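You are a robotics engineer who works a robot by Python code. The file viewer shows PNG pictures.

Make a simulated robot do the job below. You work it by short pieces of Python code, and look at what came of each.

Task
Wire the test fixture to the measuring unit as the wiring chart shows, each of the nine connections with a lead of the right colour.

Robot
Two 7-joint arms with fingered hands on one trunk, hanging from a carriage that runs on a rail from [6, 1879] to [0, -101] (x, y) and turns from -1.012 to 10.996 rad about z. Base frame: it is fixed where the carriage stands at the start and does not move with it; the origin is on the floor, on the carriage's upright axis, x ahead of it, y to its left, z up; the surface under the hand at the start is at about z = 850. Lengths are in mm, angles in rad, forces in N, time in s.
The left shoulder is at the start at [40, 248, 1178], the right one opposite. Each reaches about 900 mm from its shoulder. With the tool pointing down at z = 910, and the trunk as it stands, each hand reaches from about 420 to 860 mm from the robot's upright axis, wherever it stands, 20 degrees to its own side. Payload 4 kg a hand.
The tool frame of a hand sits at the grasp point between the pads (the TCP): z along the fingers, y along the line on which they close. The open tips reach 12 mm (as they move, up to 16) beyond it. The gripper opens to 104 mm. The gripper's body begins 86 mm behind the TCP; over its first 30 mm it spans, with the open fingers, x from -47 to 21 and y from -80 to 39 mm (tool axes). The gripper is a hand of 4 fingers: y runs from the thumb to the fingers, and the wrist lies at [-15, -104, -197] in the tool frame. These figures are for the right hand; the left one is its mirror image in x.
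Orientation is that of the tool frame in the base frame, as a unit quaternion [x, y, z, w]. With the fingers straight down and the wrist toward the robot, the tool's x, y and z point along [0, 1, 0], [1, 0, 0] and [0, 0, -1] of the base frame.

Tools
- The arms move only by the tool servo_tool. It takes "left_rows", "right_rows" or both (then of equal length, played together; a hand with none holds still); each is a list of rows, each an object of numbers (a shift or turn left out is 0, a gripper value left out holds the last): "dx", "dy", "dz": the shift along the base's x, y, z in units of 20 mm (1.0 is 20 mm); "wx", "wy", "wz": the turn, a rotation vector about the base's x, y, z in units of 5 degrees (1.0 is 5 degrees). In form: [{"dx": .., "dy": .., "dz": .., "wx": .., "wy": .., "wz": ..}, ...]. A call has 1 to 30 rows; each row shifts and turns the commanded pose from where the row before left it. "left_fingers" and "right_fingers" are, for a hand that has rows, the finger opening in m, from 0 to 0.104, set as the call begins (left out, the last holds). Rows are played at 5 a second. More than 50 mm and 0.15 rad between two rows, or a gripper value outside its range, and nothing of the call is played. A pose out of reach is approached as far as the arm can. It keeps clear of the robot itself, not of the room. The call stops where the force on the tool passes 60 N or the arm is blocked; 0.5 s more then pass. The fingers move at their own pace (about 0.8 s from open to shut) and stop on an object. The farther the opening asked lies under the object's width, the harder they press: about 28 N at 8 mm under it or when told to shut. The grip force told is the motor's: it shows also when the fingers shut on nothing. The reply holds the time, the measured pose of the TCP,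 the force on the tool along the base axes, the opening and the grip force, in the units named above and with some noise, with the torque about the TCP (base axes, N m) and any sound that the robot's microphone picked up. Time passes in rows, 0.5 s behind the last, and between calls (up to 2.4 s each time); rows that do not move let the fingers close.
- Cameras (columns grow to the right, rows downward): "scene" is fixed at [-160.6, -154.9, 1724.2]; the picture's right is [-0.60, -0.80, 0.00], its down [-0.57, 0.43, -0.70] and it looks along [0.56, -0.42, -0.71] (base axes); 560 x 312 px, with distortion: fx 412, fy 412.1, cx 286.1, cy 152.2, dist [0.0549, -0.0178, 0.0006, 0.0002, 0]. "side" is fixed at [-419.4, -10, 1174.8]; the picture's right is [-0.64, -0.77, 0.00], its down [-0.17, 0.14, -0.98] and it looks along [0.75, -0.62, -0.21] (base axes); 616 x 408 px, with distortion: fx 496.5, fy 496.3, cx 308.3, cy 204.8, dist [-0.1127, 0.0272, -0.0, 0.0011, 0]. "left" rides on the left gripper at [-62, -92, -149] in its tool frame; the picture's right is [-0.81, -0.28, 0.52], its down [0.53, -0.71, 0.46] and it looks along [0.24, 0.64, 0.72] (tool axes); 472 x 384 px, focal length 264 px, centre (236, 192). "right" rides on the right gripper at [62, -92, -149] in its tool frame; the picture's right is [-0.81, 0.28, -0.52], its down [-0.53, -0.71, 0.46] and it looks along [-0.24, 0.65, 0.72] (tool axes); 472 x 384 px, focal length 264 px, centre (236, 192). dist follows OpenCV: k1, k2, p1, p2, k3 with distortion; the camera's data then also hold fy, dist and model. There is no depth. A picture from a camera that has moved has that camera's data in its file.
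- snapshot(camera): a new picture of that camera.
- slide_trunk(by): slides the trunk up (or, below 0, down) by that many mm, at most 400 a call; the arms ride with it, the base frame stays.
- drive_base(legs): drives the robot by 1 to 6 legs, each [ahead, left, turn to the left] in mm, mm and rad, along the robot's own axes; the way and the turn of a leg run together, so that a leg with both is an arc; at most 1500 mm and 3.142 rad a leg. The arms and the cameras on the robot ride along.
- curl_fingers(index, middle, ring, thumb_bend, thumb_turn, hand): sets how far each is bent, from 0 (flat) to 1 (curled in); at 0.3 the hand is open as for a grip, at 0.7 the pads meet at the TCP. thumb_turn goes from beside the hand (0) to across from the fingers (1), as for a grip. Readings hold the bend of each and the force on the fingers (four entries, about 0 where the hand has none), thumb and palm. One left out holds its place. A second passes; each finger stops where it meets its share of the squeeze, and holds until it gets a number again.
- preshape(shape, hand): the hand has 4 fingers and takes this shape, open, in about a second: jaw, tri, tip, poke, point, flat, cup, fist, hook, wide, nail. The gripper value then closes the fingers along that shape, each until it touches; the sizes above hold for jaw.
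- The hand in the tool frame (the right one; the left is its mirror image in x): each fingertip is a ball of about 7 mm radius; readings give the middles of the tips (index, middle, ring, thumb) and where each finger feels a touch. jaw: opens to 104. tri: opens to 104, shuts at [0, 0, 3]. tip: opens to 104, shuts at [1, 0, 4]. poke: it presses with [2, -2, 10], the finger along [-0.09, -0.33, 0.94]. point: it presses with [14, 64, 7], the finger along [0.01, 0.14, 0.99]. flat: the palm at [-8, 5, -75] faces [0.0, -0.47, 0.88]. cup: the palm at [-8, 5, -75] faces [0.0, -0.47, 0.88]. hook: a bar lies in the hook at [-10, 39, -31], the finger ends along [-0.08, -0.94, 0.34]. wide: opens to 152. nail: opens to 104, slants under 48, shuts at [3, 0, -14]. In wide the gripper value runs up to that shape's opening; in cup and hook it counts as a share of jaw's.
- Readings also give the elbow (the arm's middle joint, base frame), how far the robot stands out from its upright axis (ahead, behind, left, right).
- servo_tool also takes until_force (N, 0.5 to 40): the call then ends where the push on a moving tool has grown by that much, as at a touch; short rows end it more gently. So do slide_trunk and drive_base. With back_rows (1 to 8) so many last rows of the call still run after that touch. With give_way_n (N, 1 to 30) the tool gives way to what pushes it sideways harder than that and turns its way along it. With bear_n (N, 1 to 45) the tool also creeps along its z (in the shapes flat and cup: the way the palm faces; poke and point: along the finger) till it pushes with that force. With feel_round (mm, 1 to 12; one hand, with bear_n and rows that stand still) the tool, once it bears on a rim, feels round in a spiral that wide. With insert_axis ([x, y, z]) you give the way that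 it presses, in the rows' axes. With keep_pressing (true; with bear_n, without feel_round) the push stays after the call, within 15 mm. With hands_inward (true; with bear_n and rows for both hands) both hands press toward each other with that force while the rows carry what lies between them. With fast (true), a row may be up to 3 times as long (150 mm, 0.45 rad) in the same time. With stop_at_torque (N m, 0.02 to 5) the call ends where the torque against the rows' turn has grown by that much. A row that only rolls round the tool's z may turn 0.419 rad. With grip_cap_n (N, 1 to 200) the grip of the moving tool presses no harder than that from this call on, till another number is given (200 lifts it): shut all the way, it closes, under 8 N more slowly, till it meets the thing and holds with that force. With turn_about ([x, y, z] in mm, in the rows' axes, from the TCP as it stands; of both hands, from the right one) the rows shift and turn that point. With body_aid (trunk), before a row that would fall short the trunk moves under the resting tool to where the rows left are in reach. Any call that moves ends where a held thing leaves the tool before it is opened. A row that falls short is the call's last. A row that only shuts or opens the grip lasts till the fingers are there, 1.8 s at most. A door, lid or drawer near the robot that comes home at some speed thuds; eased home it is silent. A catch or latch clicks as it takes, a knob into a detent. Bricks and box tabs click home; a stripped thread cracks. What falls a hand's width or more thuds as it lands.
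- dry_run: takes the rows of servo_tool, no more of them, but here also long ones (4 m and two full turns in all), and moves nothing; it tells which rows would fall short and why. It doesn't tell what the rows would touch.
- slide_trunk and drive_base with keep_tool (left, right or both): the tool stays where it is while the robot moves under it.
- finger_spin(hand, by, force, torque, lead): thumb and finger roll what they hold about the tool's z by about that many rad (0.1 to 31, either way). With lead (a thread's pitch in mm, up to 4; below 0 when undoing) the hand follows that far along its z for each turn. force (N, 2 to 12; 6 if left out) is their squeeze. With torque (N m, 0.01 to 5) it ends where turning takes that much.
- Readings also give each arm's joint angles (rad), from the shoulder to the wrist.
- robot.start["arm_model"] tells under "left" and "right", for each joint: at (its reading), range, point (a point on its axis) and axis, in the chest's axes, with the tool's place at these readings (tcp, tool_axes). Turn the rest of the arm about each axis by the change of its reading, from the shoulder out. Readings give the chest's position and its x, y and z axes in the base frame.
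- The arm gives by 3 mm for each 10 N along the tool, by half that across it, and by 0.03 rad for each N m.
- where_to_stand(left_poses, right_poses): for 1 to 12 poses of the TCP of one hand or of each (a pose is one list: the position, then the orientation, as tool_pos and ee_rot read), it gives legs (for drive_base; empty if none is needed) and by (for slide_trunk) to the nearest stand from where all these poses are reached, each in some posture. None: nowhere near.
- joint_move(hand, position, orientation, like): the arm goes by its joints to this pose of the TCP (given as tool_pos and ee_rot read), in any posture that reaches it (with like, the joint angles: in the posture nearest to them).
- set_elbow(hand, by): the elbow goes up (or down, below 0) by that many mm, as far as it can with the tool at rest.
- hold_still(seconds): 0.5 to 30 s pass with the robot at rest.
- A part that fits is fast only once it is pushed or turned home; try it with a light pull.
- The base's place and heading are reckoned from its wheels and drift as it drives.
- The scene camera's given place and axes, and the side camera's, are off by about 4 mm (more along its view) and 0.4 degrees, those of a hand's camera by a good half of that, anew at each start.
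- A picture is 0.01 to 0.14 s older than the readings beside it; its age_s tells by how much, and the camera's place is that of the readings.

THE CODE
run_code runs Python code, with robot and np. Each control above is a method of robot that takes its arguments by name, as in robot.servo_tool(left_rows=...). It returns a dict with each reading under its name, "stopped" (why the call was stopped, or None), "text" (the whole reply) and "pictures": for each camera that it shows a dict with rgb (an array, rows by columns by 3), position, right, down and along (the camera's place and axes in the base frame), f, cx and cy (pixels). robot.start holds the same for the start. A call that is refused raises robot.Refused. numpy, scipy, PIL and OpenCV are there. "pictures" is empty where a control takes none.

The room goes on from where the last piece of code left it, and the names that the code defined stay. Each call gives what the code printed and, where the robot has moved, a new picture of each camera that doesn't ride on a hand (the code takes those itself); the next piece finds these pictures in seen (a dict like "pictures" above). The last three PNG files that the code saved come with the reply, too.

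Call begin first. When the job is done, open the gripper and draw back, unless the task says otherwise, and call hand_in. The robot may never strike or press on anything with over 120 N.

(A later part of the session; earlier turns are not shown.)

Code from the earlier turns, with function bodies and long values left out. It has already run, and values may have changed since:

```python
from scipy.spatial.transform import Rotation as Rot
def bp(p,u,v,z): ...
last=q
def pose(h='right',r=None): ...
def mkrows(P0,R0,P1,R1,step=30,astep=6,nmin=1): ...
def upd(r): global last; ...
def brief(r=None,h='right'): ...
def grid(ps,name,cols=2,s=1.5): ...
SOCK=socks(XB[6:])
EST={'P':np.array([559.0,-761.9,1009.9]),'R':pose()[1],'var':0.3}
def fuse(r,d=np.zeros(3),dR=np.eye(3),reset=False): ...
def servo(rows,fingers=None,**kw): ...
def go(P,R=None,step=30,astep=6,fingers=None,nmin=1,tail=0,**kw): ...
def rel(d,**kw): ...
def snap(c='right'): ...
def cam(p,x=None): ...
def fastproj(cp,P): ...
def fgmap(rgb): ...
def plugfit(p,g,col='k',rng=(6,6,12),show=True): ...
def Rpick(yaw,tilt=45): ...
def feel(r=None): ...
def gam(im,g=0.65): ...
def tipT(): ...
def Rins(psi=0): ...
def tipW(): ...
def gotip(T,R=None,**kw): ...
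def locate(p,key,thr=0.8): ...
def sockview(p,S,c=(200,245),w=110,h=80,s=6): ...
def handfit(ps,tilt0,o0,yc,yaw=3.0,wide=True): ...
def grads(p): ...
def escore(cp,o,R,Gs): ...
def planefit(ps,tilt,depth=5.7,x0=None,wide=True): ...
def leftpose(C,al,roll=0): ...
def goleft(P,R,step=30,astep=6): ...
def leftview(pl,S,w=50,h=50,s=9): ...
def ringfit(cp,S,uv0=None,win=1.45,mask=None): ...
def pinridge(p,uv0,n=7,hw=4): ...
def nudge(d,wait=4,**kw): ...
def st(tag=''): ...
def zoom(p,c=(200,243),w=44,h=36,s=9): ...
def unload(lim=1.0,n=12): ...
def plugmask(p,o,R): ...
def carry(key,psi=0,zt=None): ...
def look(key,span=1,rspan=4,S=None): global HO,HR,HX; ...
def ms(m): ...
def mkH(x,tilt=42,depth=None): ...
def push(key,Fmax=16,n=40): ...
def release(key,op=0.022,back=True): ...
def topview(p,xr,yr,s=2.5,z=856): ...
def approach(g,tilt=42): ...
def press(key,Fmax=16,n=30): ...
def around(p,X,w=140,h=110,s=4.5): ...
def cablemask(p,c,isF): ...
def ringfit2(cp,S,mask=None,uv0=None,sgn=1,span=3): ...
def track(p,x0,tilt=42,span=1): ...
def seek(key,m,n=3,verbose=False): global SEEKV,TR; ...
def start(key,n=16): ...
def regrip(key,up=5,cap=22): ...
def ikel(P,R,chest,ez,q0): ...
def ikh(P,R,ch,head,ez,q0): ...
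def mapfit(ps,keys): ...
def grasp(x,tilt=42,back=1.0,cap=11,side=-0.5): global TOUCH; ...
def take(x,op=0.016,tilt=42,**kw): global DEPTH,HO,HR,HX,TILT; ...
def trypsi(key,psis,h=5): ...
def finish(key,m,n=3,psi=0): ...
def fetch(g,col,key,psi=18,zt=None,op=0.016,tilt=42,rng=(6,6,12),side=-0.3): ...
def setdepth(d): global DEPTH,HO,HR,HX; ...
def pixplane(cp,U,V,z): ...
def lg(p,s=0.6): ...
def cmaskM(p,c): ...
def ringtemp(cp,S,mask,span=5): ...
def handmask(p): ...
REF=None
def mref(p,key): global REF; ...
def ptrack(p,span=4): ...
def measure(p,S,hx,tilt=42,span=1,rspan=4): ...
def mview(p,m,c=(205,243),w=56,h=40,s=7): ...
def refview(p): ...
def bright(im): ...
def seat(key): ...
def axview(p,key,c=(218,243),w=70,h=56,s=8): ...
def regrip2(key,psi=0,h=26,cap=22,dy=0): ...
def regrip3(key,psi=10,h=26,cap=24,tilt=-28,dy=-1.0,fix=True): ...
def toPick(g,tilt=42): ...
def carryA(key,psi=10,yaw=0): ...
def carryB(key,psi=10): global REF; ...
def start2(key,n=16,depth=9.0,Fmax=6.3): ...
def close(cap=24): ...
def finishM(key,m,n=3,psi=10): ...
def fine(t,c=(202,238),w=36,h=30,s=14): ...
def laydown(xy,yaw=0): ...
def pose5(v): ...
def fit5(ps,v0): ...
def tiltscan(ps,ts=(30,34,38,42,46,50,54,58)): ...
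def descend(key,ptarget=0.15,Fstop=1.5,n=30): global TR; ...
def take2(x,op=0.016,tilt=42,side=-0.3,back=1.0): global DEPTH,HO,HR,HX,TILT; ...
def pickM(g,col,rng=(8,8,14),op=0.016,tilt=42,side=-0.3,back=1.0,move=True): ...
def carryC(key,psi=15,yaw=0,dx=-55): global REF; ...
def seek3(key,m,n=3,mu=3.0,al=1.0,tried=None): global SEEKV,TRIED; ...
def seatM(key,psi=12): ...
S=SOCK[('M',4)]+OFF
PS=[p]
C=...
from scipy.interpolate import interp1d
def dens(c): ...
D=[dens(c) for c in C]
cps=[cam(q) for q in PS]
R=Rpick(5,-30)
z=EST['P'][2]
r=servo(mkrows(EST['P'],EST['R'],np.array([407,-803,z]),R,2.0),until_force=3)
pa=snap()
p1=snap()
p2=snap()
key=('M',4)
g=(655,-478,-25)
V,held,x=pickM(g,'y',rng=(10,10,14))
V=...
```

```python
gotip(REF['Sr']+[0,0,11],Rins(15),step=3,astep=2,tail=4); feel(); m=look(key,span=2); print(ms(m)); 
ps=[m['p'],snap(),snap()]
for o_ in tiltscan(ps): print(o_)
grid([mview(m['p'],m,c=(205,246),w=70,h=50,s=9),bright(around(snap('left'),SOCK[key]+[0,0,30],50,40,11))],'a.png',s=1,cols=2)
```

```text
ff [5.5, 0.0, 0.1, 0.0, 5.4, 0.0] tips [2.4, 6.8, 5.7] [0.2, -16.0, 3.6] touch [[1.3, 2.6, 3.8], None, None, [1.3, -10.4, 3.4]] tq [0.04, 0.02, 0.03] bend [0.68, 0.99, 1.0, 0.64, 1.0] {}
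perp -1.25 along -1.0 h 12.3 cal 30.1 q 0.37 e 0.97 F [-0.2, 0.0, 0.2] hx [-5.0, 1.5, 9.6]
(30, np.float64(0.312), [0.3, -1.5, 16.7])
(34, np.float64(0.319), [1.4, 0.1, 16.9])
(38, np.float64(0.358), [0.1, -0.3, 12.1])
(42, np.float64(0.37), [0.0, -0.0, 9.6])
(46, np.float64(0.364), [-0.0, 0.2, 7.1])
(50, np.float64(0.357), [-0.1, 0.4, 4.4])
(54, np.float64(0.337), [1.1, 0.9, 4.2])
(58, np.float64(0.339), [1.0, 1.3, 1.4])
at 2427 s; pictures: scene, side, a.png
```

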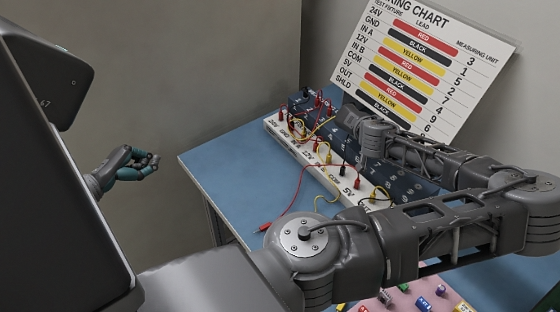

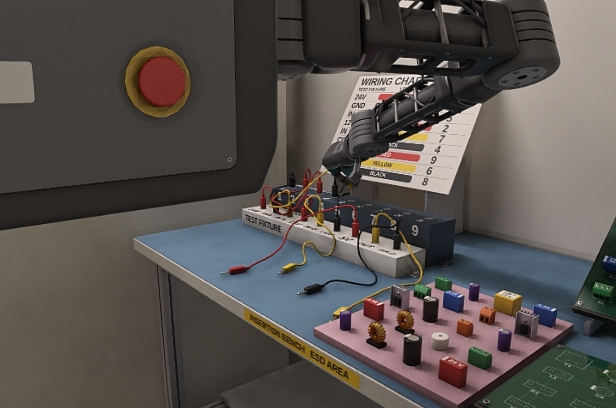

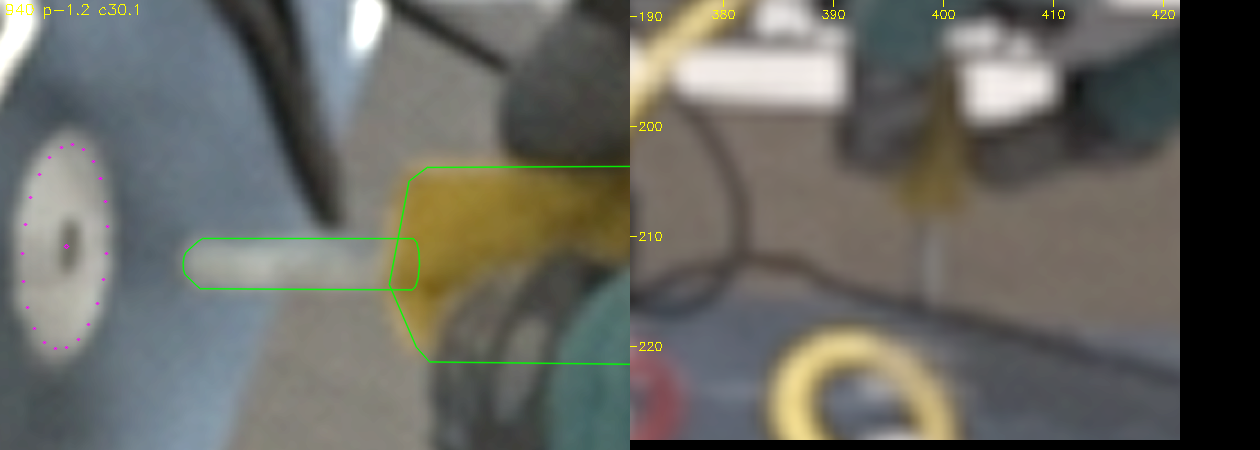

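```python
mref(snap(),key); m=look(key)
ok=seek3(key,m,n=2,mu=1.6,al=0.3); V=list(SEEKV)
if ok: ok,W=seatM(key); V+=W
grid(V,'a.png',s=0.9,cols=4); print(ok)
```

```text
ref 944 ncc 0.94 [ 0.2 -1.3  0. ] 3274
0.3/12.3/0.6/-0.1 0.2/10.0/0.4/-0.1 0.4/7.3/-0.8/-0.3 0.5/4.3/-2.2/-0.2 0.4/4.3/-0.7/-0.2 0.5/1.8/-1.9/-0.3 -0.4/1.8/-0.3/-0.2 0.2/0.2/-1.1/0.1 0.3/0.6/0.5/0.2 0.3/-3.7/-0.9/-0.3 0.1/-4.5/0.6/0.1
IN []
pinch skewed None
start 1:0.6(0.5,0.2) 1:0.7(0.1,0.6) 0:0.8(-0.1,0.3) 0:1.9(0.4,0.3) 3:0.8(-0.2,0.2) 5:1.4(-0.1,0.8) 3:2.2(-0.2,0.9) 7:0.2(0.1,2.1)
 F [0.08, 2.13, 0.19] gf 10.8 [2.7, 0.7, 3.5] [-6.2, -14.0, 3.1] [394.7, -804.5, 958.6]
False
at 2449 s; pictures: scene, side, a.png
```

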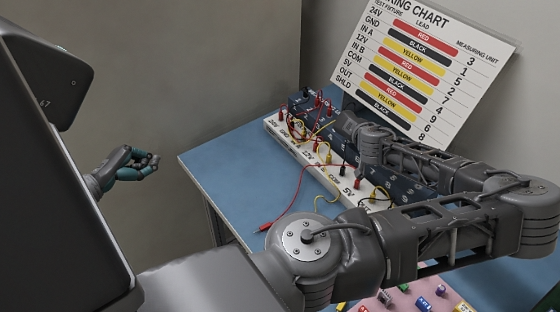

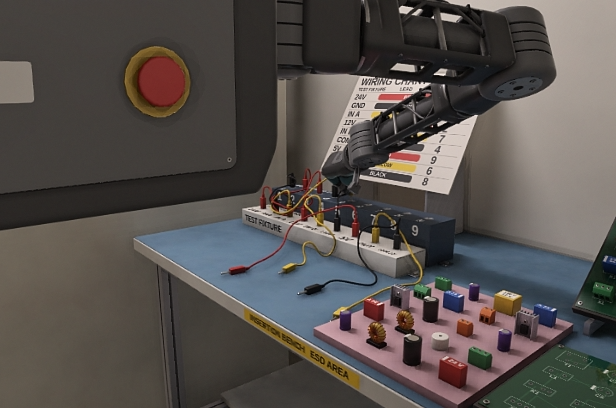

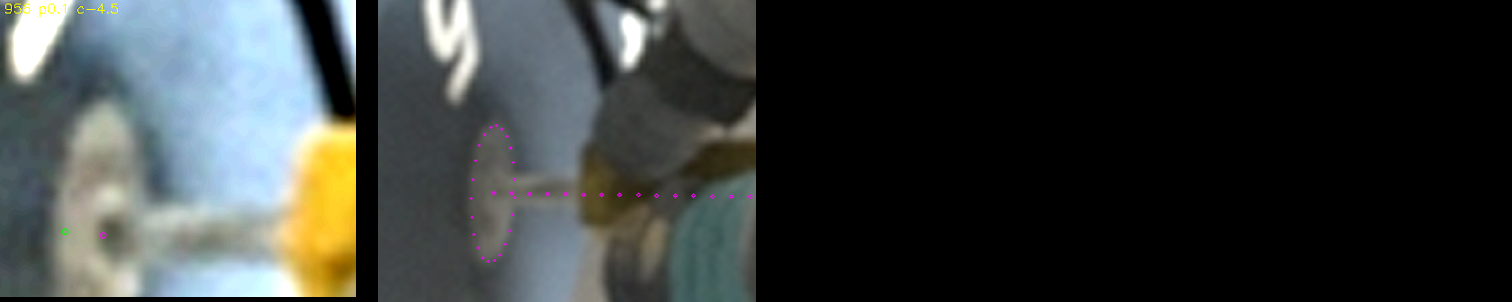

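```python
V=[bright(around(snap('left'),SOCK[key]+[0,0,25],44,35,10))]
for i in range(4):
    nudge((0,0.25,-0.9),wait=3); st()
    tp=last['right_fingertips']
    if last['right_finger forces'][0]<3 or abs(tp[0][0]-tp[3][0])>12 or last['right_mean force'][2]>6: break
feel(); V.append(axview(snap(),key,s=7)); grid(V,'a.png',s=1,cols=2)
```

```text
F [0.19, 2.2, 1.8] gf 11.0 [2.7, 0.7, 3.5] [-6.6, -15.1, 2.9] [394.7, -804.4, 958.4]
 F [-0.1, 1.95, 2.56] gf 10.7 [4.3, 2.8, 3.9] [-6.0, -13.3, 3.0] [394.3, -805.3, 958.9]
 F [-0.57, 2.35, 4.12] gf 11.3 [3.4, 1.8, 4.5] [-6.0, -13.3, 3.0] [394.5, -804.8, 958.7]
 F [-0.44, 1.7, 4.53] gf 11.1 [3.4, 1.8, 4.5] [-6.0, -13.3, 3.0] [394.5, -804.8, 958.8]
  ff [12.7, 0.0, 0.0, 0.0, 12.7, 0.0] tips [3.4, 1.8, 4.5] [-6.0, -13.3, 3.0] touch [[3.2, 2.1, 3.9], None, None, [-3.7, -8.1, 1.6]] tq [0.01, -0.01, -0.05] bend [0.7, 1.0, 1.0, 0.67, 1.0] {}
at 2453 s; pictures: scene, side, a.png
```

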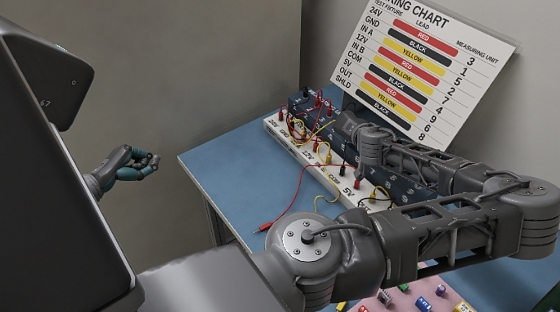

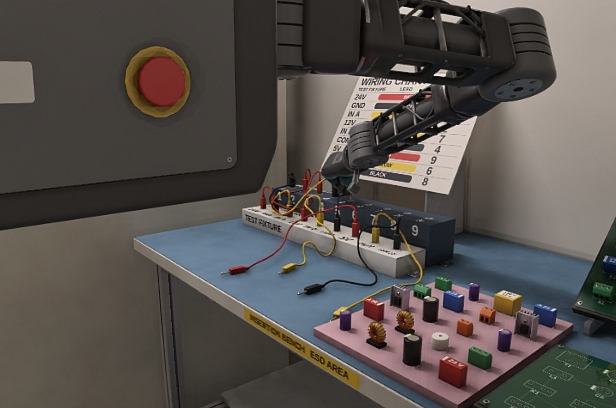

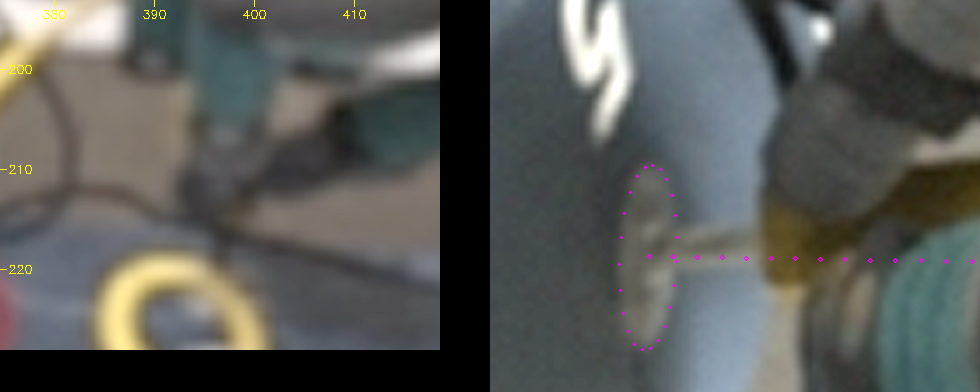

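```python
V=[]
for d in [(-1.2,-0.8,0),(-1.0,-0.6,0)]:
    nudge(d,wait=3); st(); V.append(axview(snap(),key,s=6))
for i in range(5):
    tp=last['right_fingertips']
    if last['right_finger forces'][0]<3 or abs(tp[0][0]-tp[3][0])>13 or last['right_mean force'][2]>6: break
    nudge((0,0,-0.8),wait=3); st()
feel(); V.append(axview(snap(),key,s=6)); grid(V,'a.png',s=1.1,cols=3)
```

```text
F [0.48, 1.8, 4.83] gf 10.8 [4.2, 3.1, 3.7] [-5.7, -11.9, 3.0] [393.5, -804.4, 959.4]
 F [0.5, 2.75, 4.24] gf 11.5 [2.5, 3.1, 4.8] [-6.5, -13.3, 3.0] [393.5, -805.5, 958.5]
 F [0.35, 2.82, 4.54] gf 10.8 [2.5, 3.1, 4.8] [-6.5, -13.3, 3.0] [393.4, -805.4, 958.4]
 F [0.32, 2.81, 5.48] gf 11.0 [2.5, 3.1, 4.8] [-6.5, -13.3, 3.0] [392.5, -805.0, 958.3]
 F [-0.53, 4.5, 8.56] gf 11.1 [2.3, 2.0, 4.4] [-7.4, -12.8, 3.0] [394.0, -804.5, 956.0]
  ff [16.0, 0.0, 0.1, 0.0, 14.3, 0.0] tips [2.3, 2.0, 4.4] [-7.4, -12.8, 3.0] touch [[1.4, 3.2, 3.8], None, None, [-4.9, -10.1, 2.0]] tq [0.01, -0.01, -0.02] bend [0.7, 1.0, 1.0, 0.67, 1.0] {}
at 2458 s; pictures: scene, side, a.png
```

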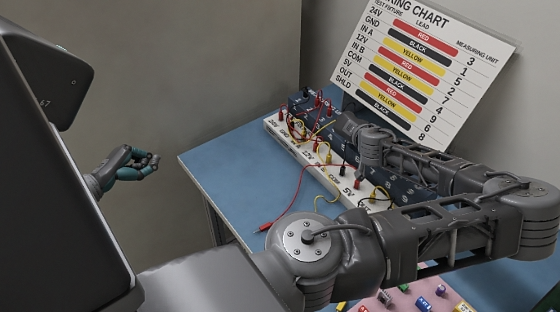

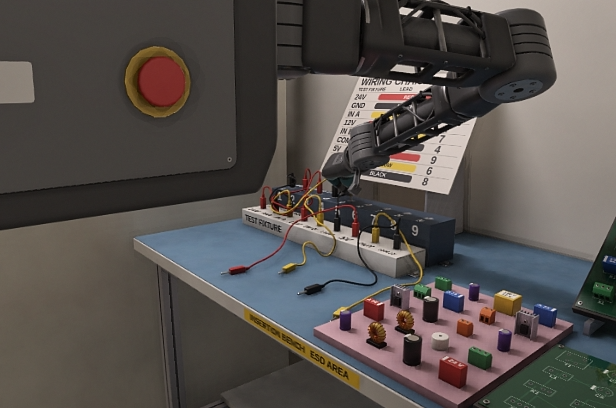

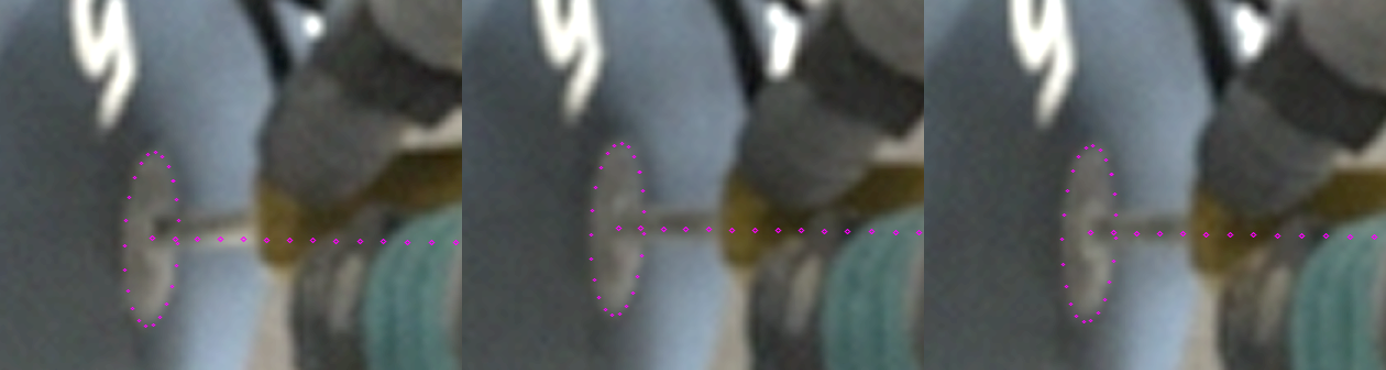

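```python
unload(3.5); servo([{}]*7,fingers=0.024); st(); p=snap()
grid([axview(p,key,s=7),bright(around(snap('left'),SOCK[key]+[0,0,25],44,39,10))],'a.png',s=1,cols=2)
```

```text
unloaded F [0.88, 2.97, 3.11] gf 10.7 [2.3, 2.0, 4.4] [-6.7, -14.0, 3.2] [393.9, -805.1, 958.6]
 F [-0.26, 0.51, -0.06] gf 0.1 [-0.1, 19.4, 3.6] [-0.3, -20.9, 2.8] [392.9, -803.7, 958.2]
at 2462 s; pictures: scene, side, a.png
```

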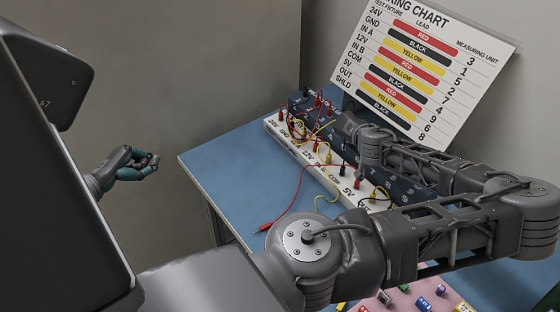

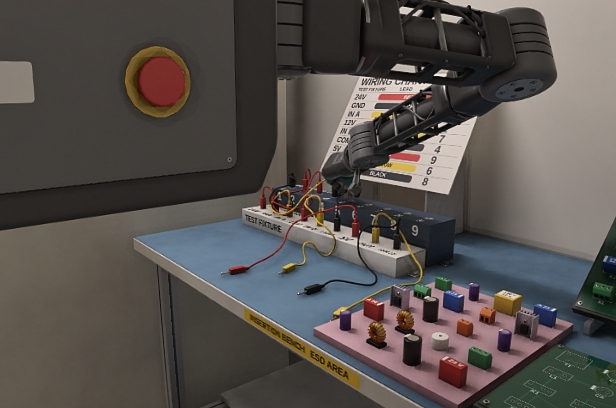

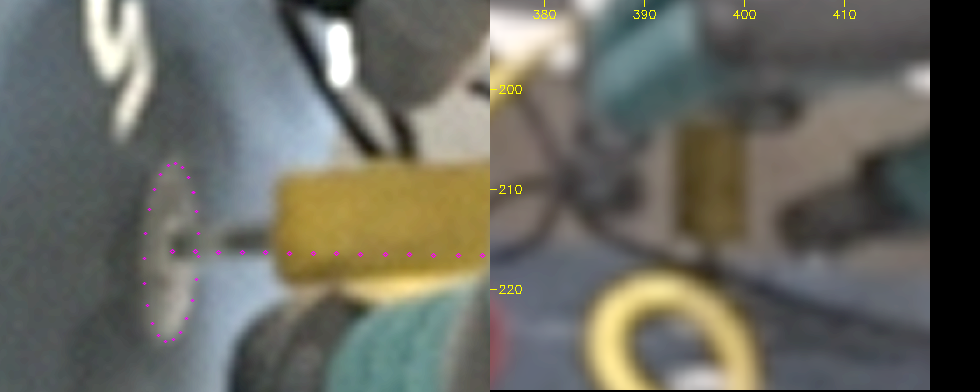

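```python
rel((0,0,6),step=3)
V=[regrip3(key,psi=30,h=33,cap=22,dy=-0.5)]; brief()
V.append(bright(press(key,Fmax=16))); grid(V,'a.png',s=1.1,cols=3)
```

```text
regrip F [0.66, 0.49, 0.1] gf 22.1 [1.2, 8.6, 4.1] [-0.5, -12.0, 2.5] [392.1, -811.7, 969.5]
  ff [21.9, 0.0, 0.1, 0.1, 20.6, 0.0] tips [1.2, 8.6, 4.1] [-0.5, -12.0, 2.5] touch [[1.2, 4.4, 3.6], None, None, [-0.4, -6.9, 2.2]] tq [0.02, -0.04, -0.03] bend [0.68, 1.0, 1.0, 0.66, 1.0] {}
right P [ 392.1 -811.7  969.5] z-axis [ 0.24 -0.41 -0.88] F [0.66, 0.49, 0.1] op 5.3 gf 22.1 elb [49.8, -633.7, 1382.3] q [ 0.05  2.08 -0.97  1.59  0.51  0.37  0.67] stop None
press -0:2.2 0:3.9 2:4.6 2:3.9 5:3.4 5:5.0 5:5.9 6:8.1 6:9.7 6:10.7 6:11.8 8:11.5 9:11.5 9:12.9 12:9.6 12:11.3 13:12.5 13:13.6 14:15.3 14:15.6 14:17.2
end F [-1.29, 1.32, 17.23] gf 21.5 [1.2, 8.6, 4.1] [-3.6, -10.5, 2.1] [392.0, -808.1, 955.2]
at 2488 s; pictures: scene, side, a.png
```

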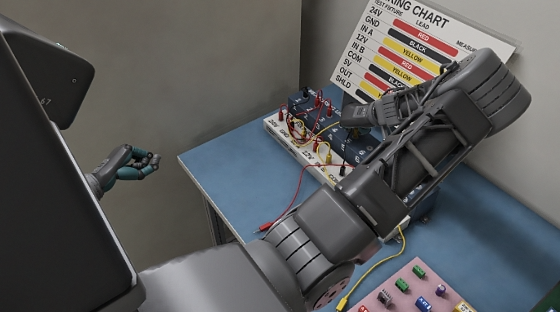

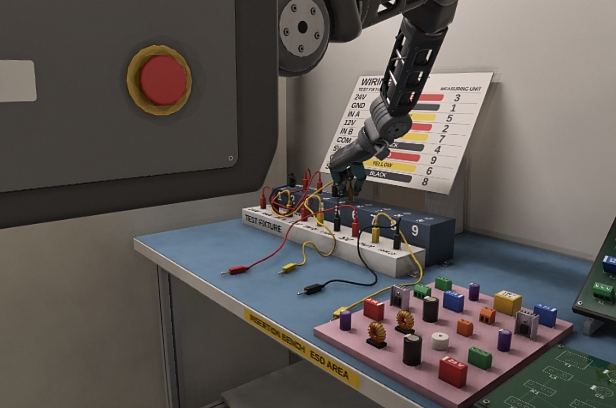

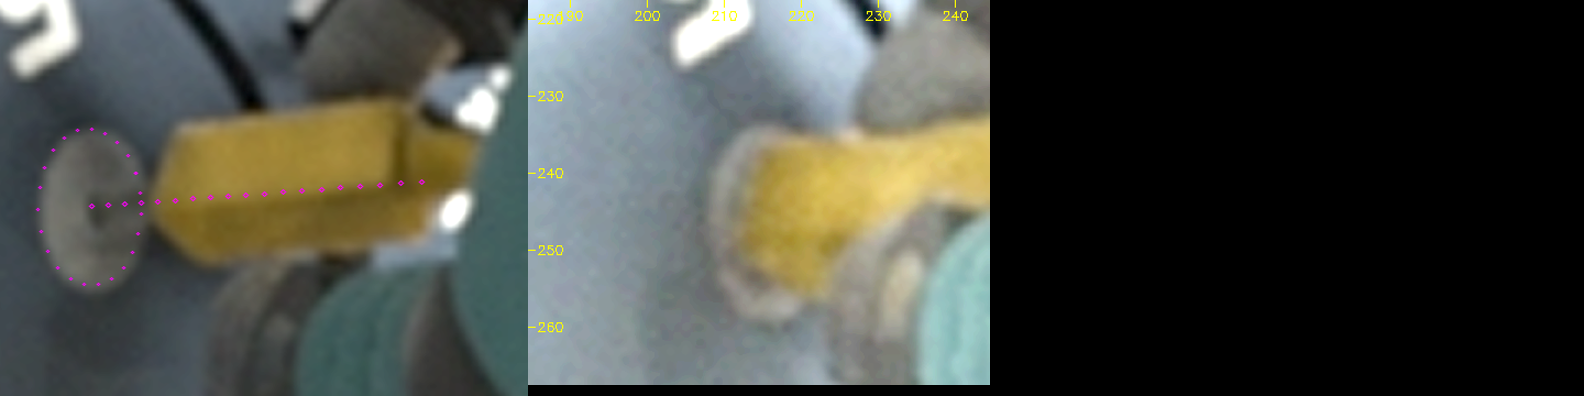

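```python
V=release(key)
p=snap(); grid([bright(V[0]),p,snap('left')],'a.png',s=1.2,cols=3); brief()
```

```text
unloaded F [2.64, -2.26, -0.27] gf 22.4 [1.2, 8.6, 4.1] [-1.5, -10.4, 2.1] [391.0, -807.2, 956.0]
back F None gf 0.2 [0.3, 18.3, 4.0] [-0.3, -19.8, 3.6] [362.6, -759.8, 1034.0]
right P [ 362.6 -759.8 1034. ] z-axis [ 0.24 -0.41 -0.88] F [-0.7, -0.7, 0.0] op 22.9 gf 0.2 elb [14.7, -593.5, 1449.0] q [ 0.2   2.32 -1.06  1.88  0.57  0.34  0.67] stop None
at 2501 s; pictures: scene, side, a.png
```

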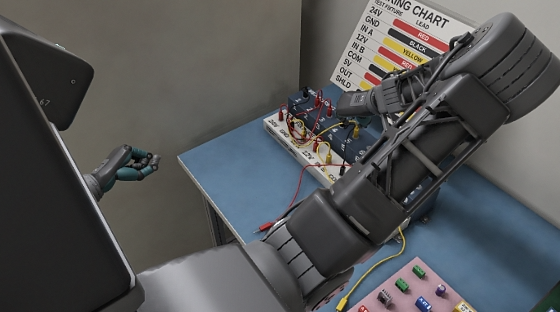

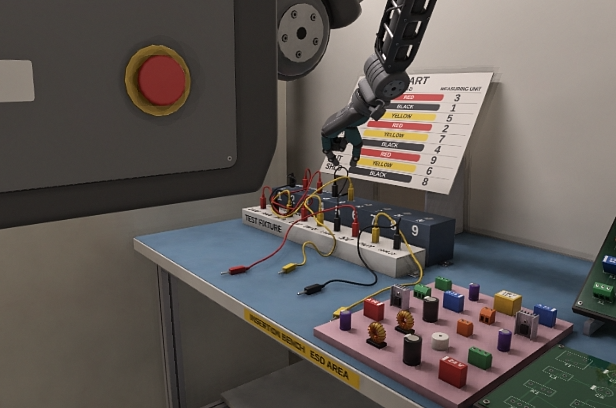

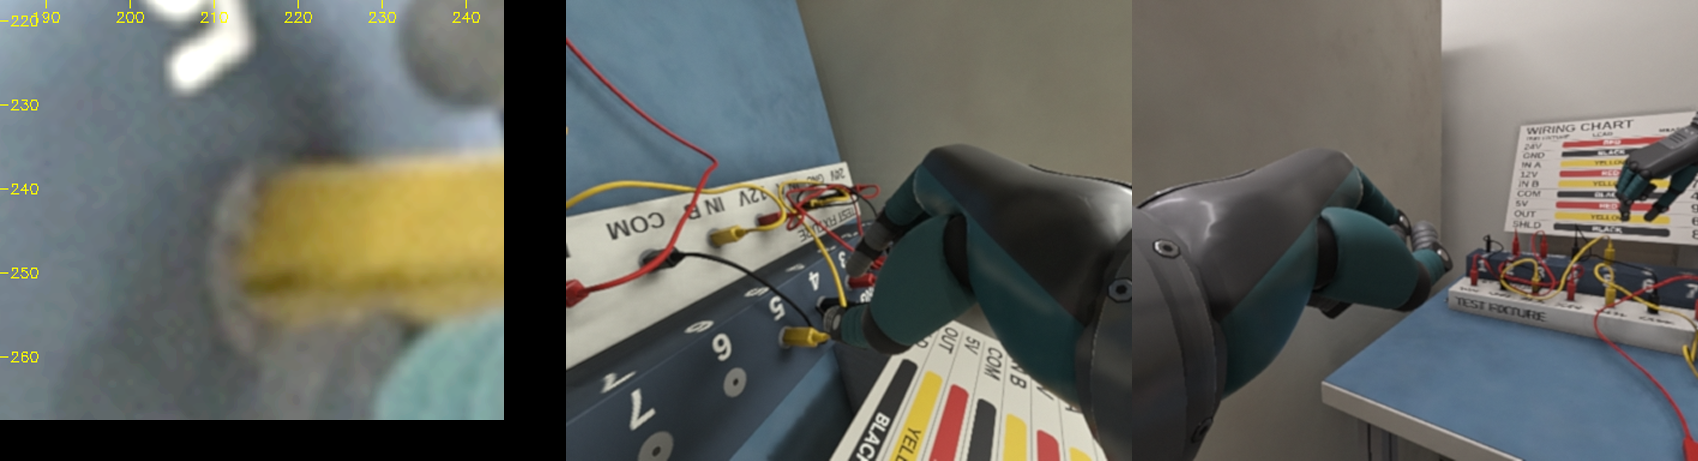

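```python
go((400,-640,1050),Rpick(10,-10)); go((451,-480,1045),Rpick(4,0),fingers=0.016); brief()
goleft(np.array([485,-80,1030.]),pose('left')[1])
ez=last['right_elbow'][2]
if abs(ez-1280)>50: upd(robot.set_elbow(hand='right',by=float(1280-ez))); brief()
r=upd(robot.drive_base(legs=[[0,54,0],[0,0,-0.6]])); print(r['stopped'],r['robot x, y, heading'],r['chest position'])
fuse(last,reset=True); brief(); brief(h='left')
```

```text
right P [ 442.8 -507.7 1044.1] z-axis [-0.   -0.01 -1.  ] F [0.1, 0.2, 0.0] op 15.4 gf 0.2 elb [104.8, -519.6, 1505.5] q [-0.14  2.57 -0.44  2.22 -0.22  0.02  2.57] stop None
left P [ 484.8  -79.1 1027.2] z-axis [-0.15 -0.81 -0.56] F [-0.2, -0.4, 0.3] op 0.0 gf 0.0 elb [274.7, 387.7, 1230.2] q [ 1.55  0.86 -2.05  1.83  0.69  0.49  1.24] stop None
right P [ 442.9 -508.1 1044.3] z-axis [ 0.   -0.01 -1.  ] F [0.0, -0.2, -0.2] op 15.4 gf 0.1 elb [105.5, -526.3, 1507.5] q [-0.14  2.56 -0.45  2.22 -0.38  0.02  2.72] stop None
None [-3.9, -39.5, -0.595] [-0.9, -35.1, 1246.5]
right P [ 132.1 -628.5 1043.5] z-axis [-0.   -0.01 -1.  ] F [-0.4, 0.7, 0.3] op 15.4 gf 0.2 elb [-156.9, -454.6, 1504.4] q [-0.14  2.57 -0.45  2.22 -0.38  0.02  2.72] stop None
left P [ 406.2 -299.2 1026.9] z-axis [-0.58 -0.59 -0.56] F [-0.2, 0.7, 0.6] op 0.0 gf 0.1 elb [490.2, 209.1, 1227.9] q [ 1.56  0.86 -2.05  1.83  0.69  0.49  1.25] stop None
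at 2511 s; pictures: scene, side
```

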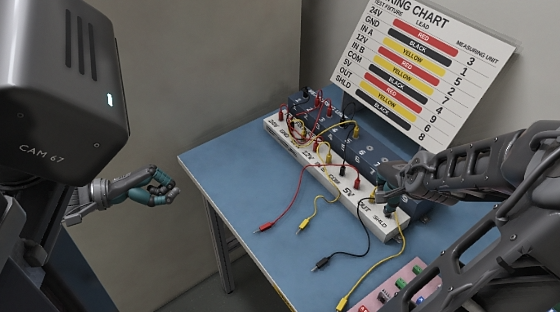

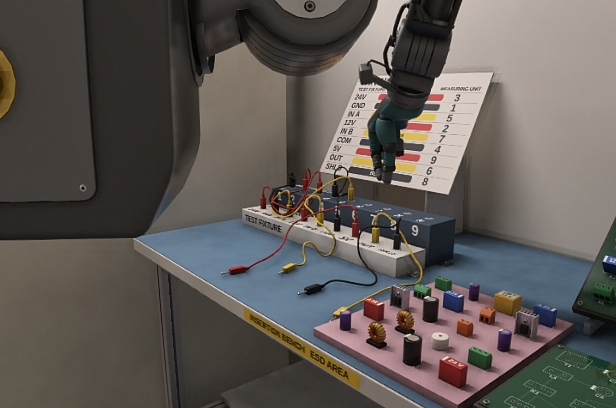

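```python
go((150,-610,1120),step=15); brief()
Rt=Rpick(-30,0)
try:
    r=upd(robot.joint_move(hand='right',position=[165,-600,1120],orientation=Rot.from_matrix(Rt).as_quat().tolist(),like=[0.7,1.75,-0.6,2.25,1.2,-1.0,0.7])); print(r['stopped'])
except robot.Refused as e: print('refused',e)
fuse(last,reset=True); brief(); print(last['right_shape'],last['chest position'])
goleft(*leftpose((330,-150,1085),(0.1,-0.95,-0.15)))
```

```text
right P [ 138.2 -622.8 1076.1] z-axis [ 0. -0. -1.] F [-0.5, 0.3, 0.0] op 15.4 gf 0.0 elb [-178.9, -437.9, 1510.2] q [-0.04  2.56 -0.42  2.22 -0.66  0.13  3.02] stop None
None
right P [ 164.9 -599.5 1120.4] z-axis [ 0.  0. -1.] F [-0.4, 1.0, 0.5] op 15.4 gf 0.0 elb [-284.0, -536.0, 1274.5] q [ 0.8   1.67 -0.61  2.24  1.4  -1.14  0.61] stop None
tip [-0.7, -35.6, 1244.0]
left P [ 346.6 -323.9 1023. ] z-axis [-0.45 -0.69 -0.56] F [-0.2, -0.3, -0.5] op 0.0 gf 0.1 elb [439.7, 236.5, 1083.5] q [ 0.76  0.85 -1.22  2.07  0.94 -0.08  0.66] stop None
at 2517 s; pictures: scene, side
```

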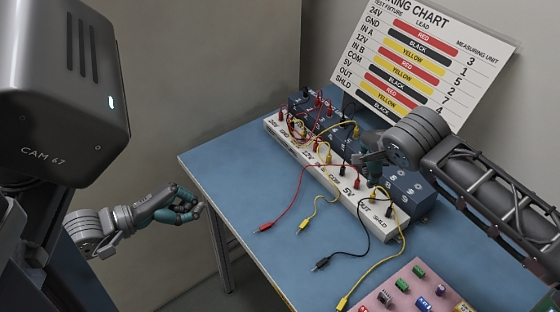

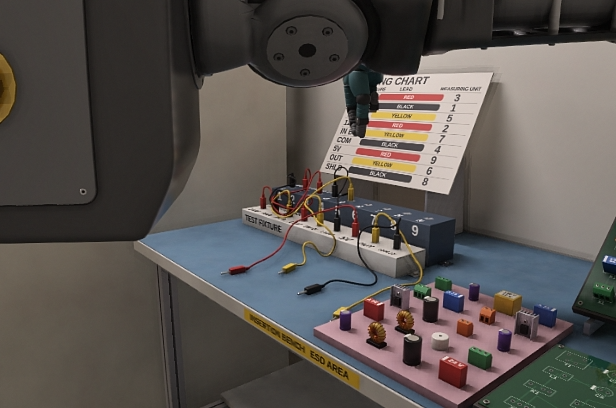

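```python
PS=[]
for P in [(260,-750,1045),(170,-760,1040)]:
    go(P,Rins(10) if False else Rpick(10,-48),tail=3); PS.append(snap())
S2=mapfit(PS,[('M',i) for i in range(5,9)]); brief()
go((150,-630,1040),Rpick(0,0)); go((112,-505,960),Rpick(0,20),tail=3); p=snap(); brief()
x,sc_,im=plugfit(p,(85,-480,-5),'y',(8,10,14)); print(x,sc_)
grid([PS[1],p,topview(p,(0,220),(-600,-400),2.2)],'a.png',s=1.3,cols=3)
```

```text
7 [-0.19  0.6  -0.57  0.09] 0.13064108197474503
[(970, 'M5', [-0.6, 1.4]), (970, 'M6', [-0.3, 1.3]), (970, 'M7', [-0.4, 1.2]), (971, 'M5', [-1.1, 0.9]), (971, 'M6', [-0.8, 1.1]), (971, 'M7', [-1.0, 1.2]), (971, 'M8', [-0.7, 1.2])]
right P [ 169.4 -761.4 1039.5] z-axis [ 0.13 -0.73 -0.67] F [-0.02, 0.01, -0.14] op 15.4 gf 0.0 elb [-280.7, -534.5, 1267.1] q [ 0.62  1.69 -0.85  2.01  0.8  -0.47 -0.17] stop None
right P [ 113.8 -504.7  958.3] z-axis [-0.    0.35 -0.94] F [0.07, -0.13, -0.3] op 15.4 gf 0.0 elb [-293.9, -519.1, 1293.9] q [ 0.61  1.81 -1.04  2.21  2.16 -0.58 -0.48] stop None
[  76.58 -485.04   17.82] 844.8577270507812
at 2526 s; pictures: scene, side, a.png
```

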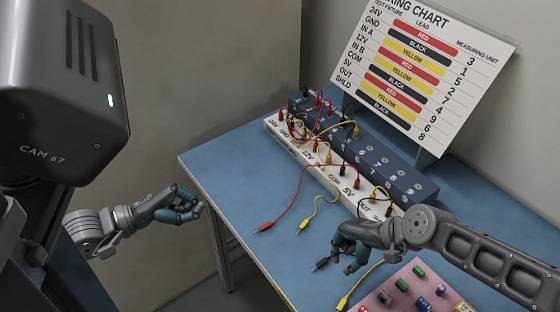

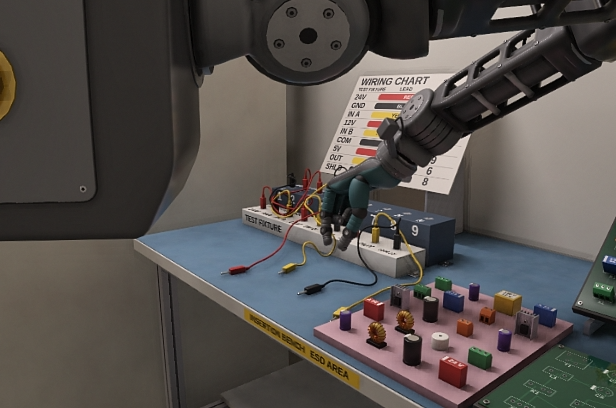

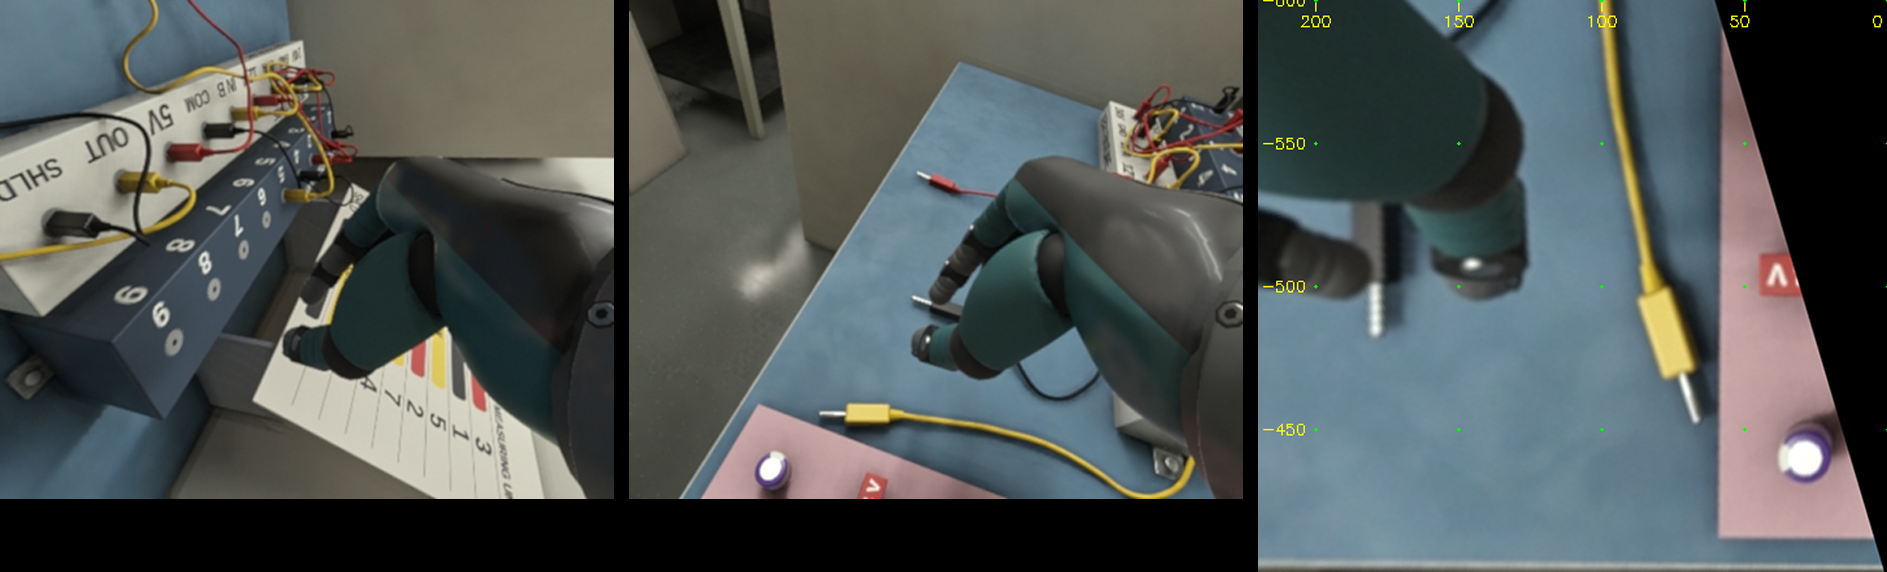

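```python
for yaw,tilt in [(90,0),(80,10),(70,10),(-90,0),(-75,-10)]:
    R=Rpick(yaw,tilt)
    rows=mkrows(EST['P'],EST['R'],np.array([100,-530,960.]),R,60,8)+mkrows(np.array([100,-530,960.]),R,np.array([76,-530,862.]),R,40,8)
    try:
        r=robot.dry_run(right_rows=rows); print(yaw,tilt,r['text'][:420].replace('\n',' '))
    except robot.Refused as e: print(yaw,'refused',e)
go((70,-530,1010),Rpick(0,20),tail=3); p2=snap(); grid([p2,topview(p2,(-20,160),(-660,-420),2.5)],'a.png',s=1.5,cols=2)
```

```text
90 0 every row is in reach right fingertips at the last pose, as now bent (base frame): [[76.0, -515.0, 858.0], [85.0, -534.0, 909.0], [101.0, -537.0, 918.0], [76.0, -546.0, 859.0]]
80 10 every row is in reach right fingertips at the last pose, as now bent (base frame): [[78.0, -515.0, 858.0], [92.0, -537.0, 907.0], [109.0, -543.0, 913.0], [73.0, -545.0, 859.0]]
70 10 every row is in reach right fingertips at the last pose, as now bent (base frame): [[81.0, -515.0, 858.0], [91.0, -539.0, 906.0], [107.0, -548.0, 912.0], [71.0, -544.0, 859.0]]
-90 0 right hand would fall short: row 7, 8, 9, 10, 11, 12 (row 7: joint 4 at its end (1 is at the shoulder); short by 3.0 mm and 0.14 rad; another posture of the arm reaches the last pose; with body_aid the robot looks for a place from which the rows are in reach) right fingertips at the last pose, as now bent (base frame): [[76.0, -545.0, 858.0], [67.0, -526.0, 909.0], [51.0, -523.0, 918.0], [76.0, -514.0, 859.0]]
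-75 -10 right hand would fall short: row 7, 8, 9, 10, 11 (row 7: joint 4 at its end (1 is at the shoulder); short by 3.0 mm and 0.122 rad; another posture of the arm reaches the last pose; with body_aid the robot looks for a place from which the rows are in reach) right fingertips at the last pose, as now bent (base frame): [[79.0, -544.0, 858.0], [74.0, -526.0, 910.0], [60.0, -527.0, 921.0], [71.0, -514.0, 859.0]]
at 2527 s; pictures: scene, side, a.png
```

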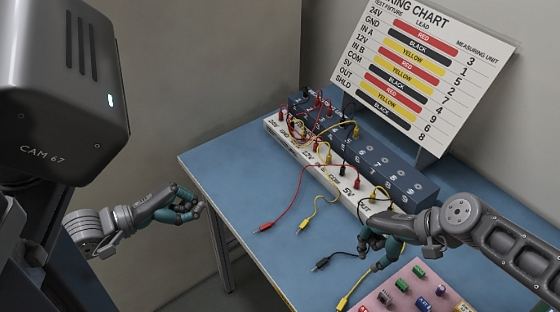

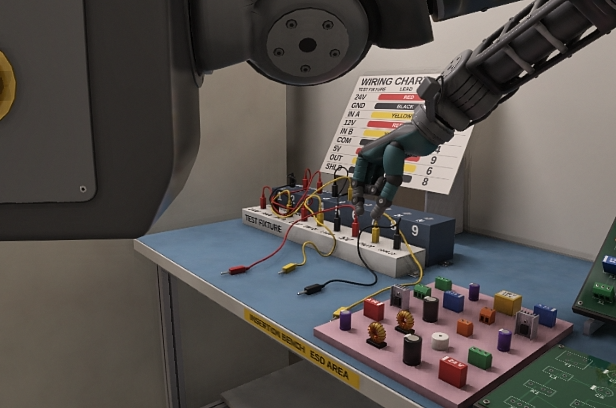

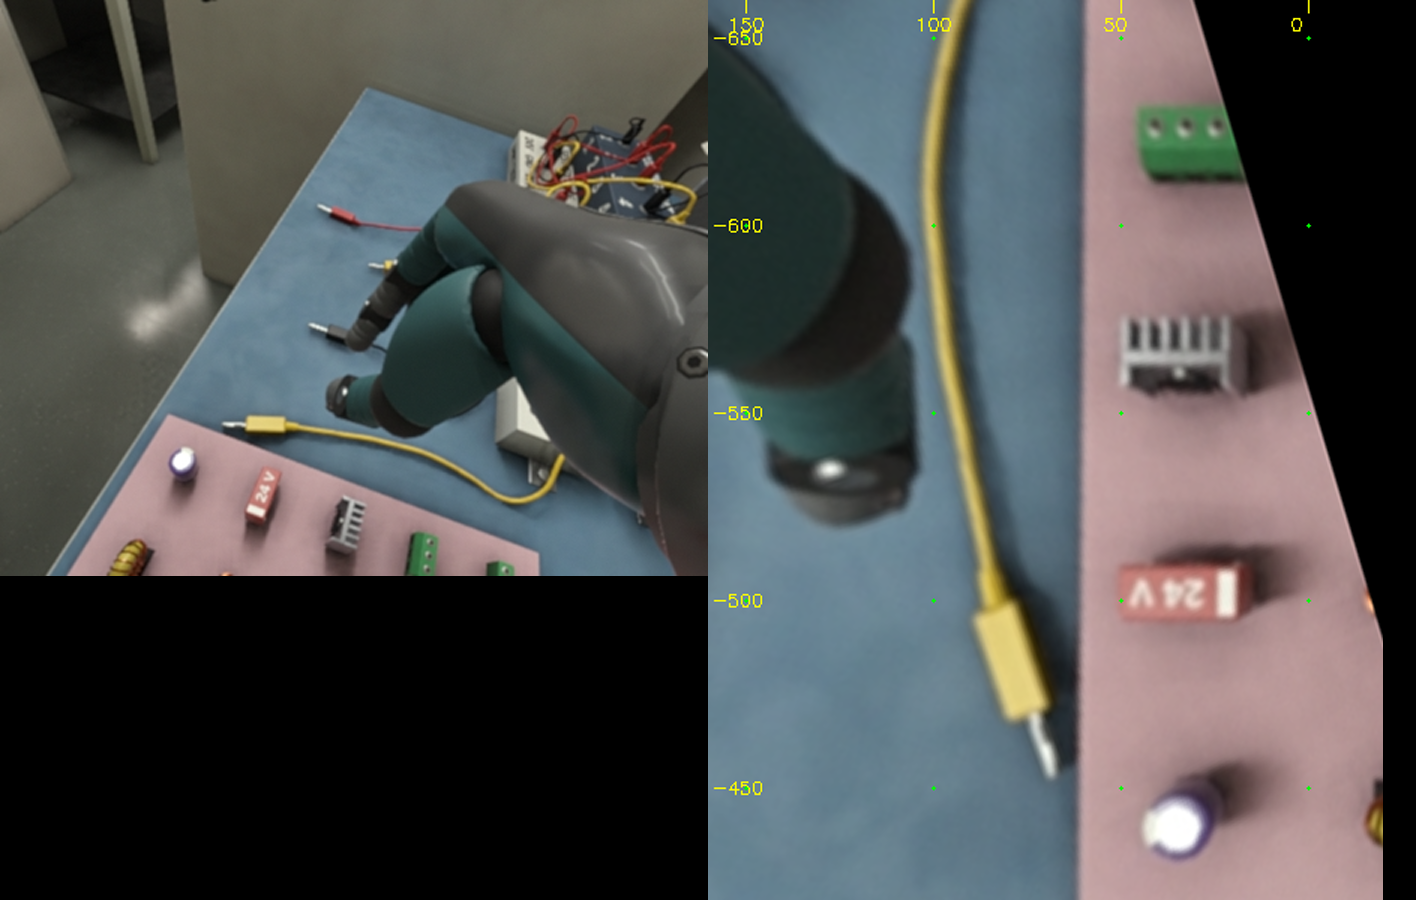

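```python
R=Rpick(88,0)
go((110,-530,975),R,fingers=0.004,astep=6); go((71,-524,925),R,tail=3); brief(); pa=snap()
go((70,-524,885),R,step=8,tail=2); pb=snap()
cp=cam(pb); V=[pa,pb,snap('left')]
im=around(pb,np.array([70,-510,856.]),130,110,4); V.append(im)
grid(V,'a.png',s=1.2,cols=2); print(EST['P'],last['right_fingertips'])
```

```text
right P [  71.1 -523.   923.2] z-axis [ 0.  0. -1.] F [0.15, 0.28, -0.4] op 2.4 gf 0.1 elb [-246.2, -554.6, 1217.9] q [ 0.72  1.5  -1.03  1.96  2.05 -1.41 -1.8 ] stop None
[  70.07 -523.97  884.72] [[1.4, 9.2, 3.5], [-9.1, -4.2, -47.2], [-25.0, -7.2, -56.3], [-0.3, -10.1, 2.9]]
at 2534 s; pictures: scene, side, a.png
```

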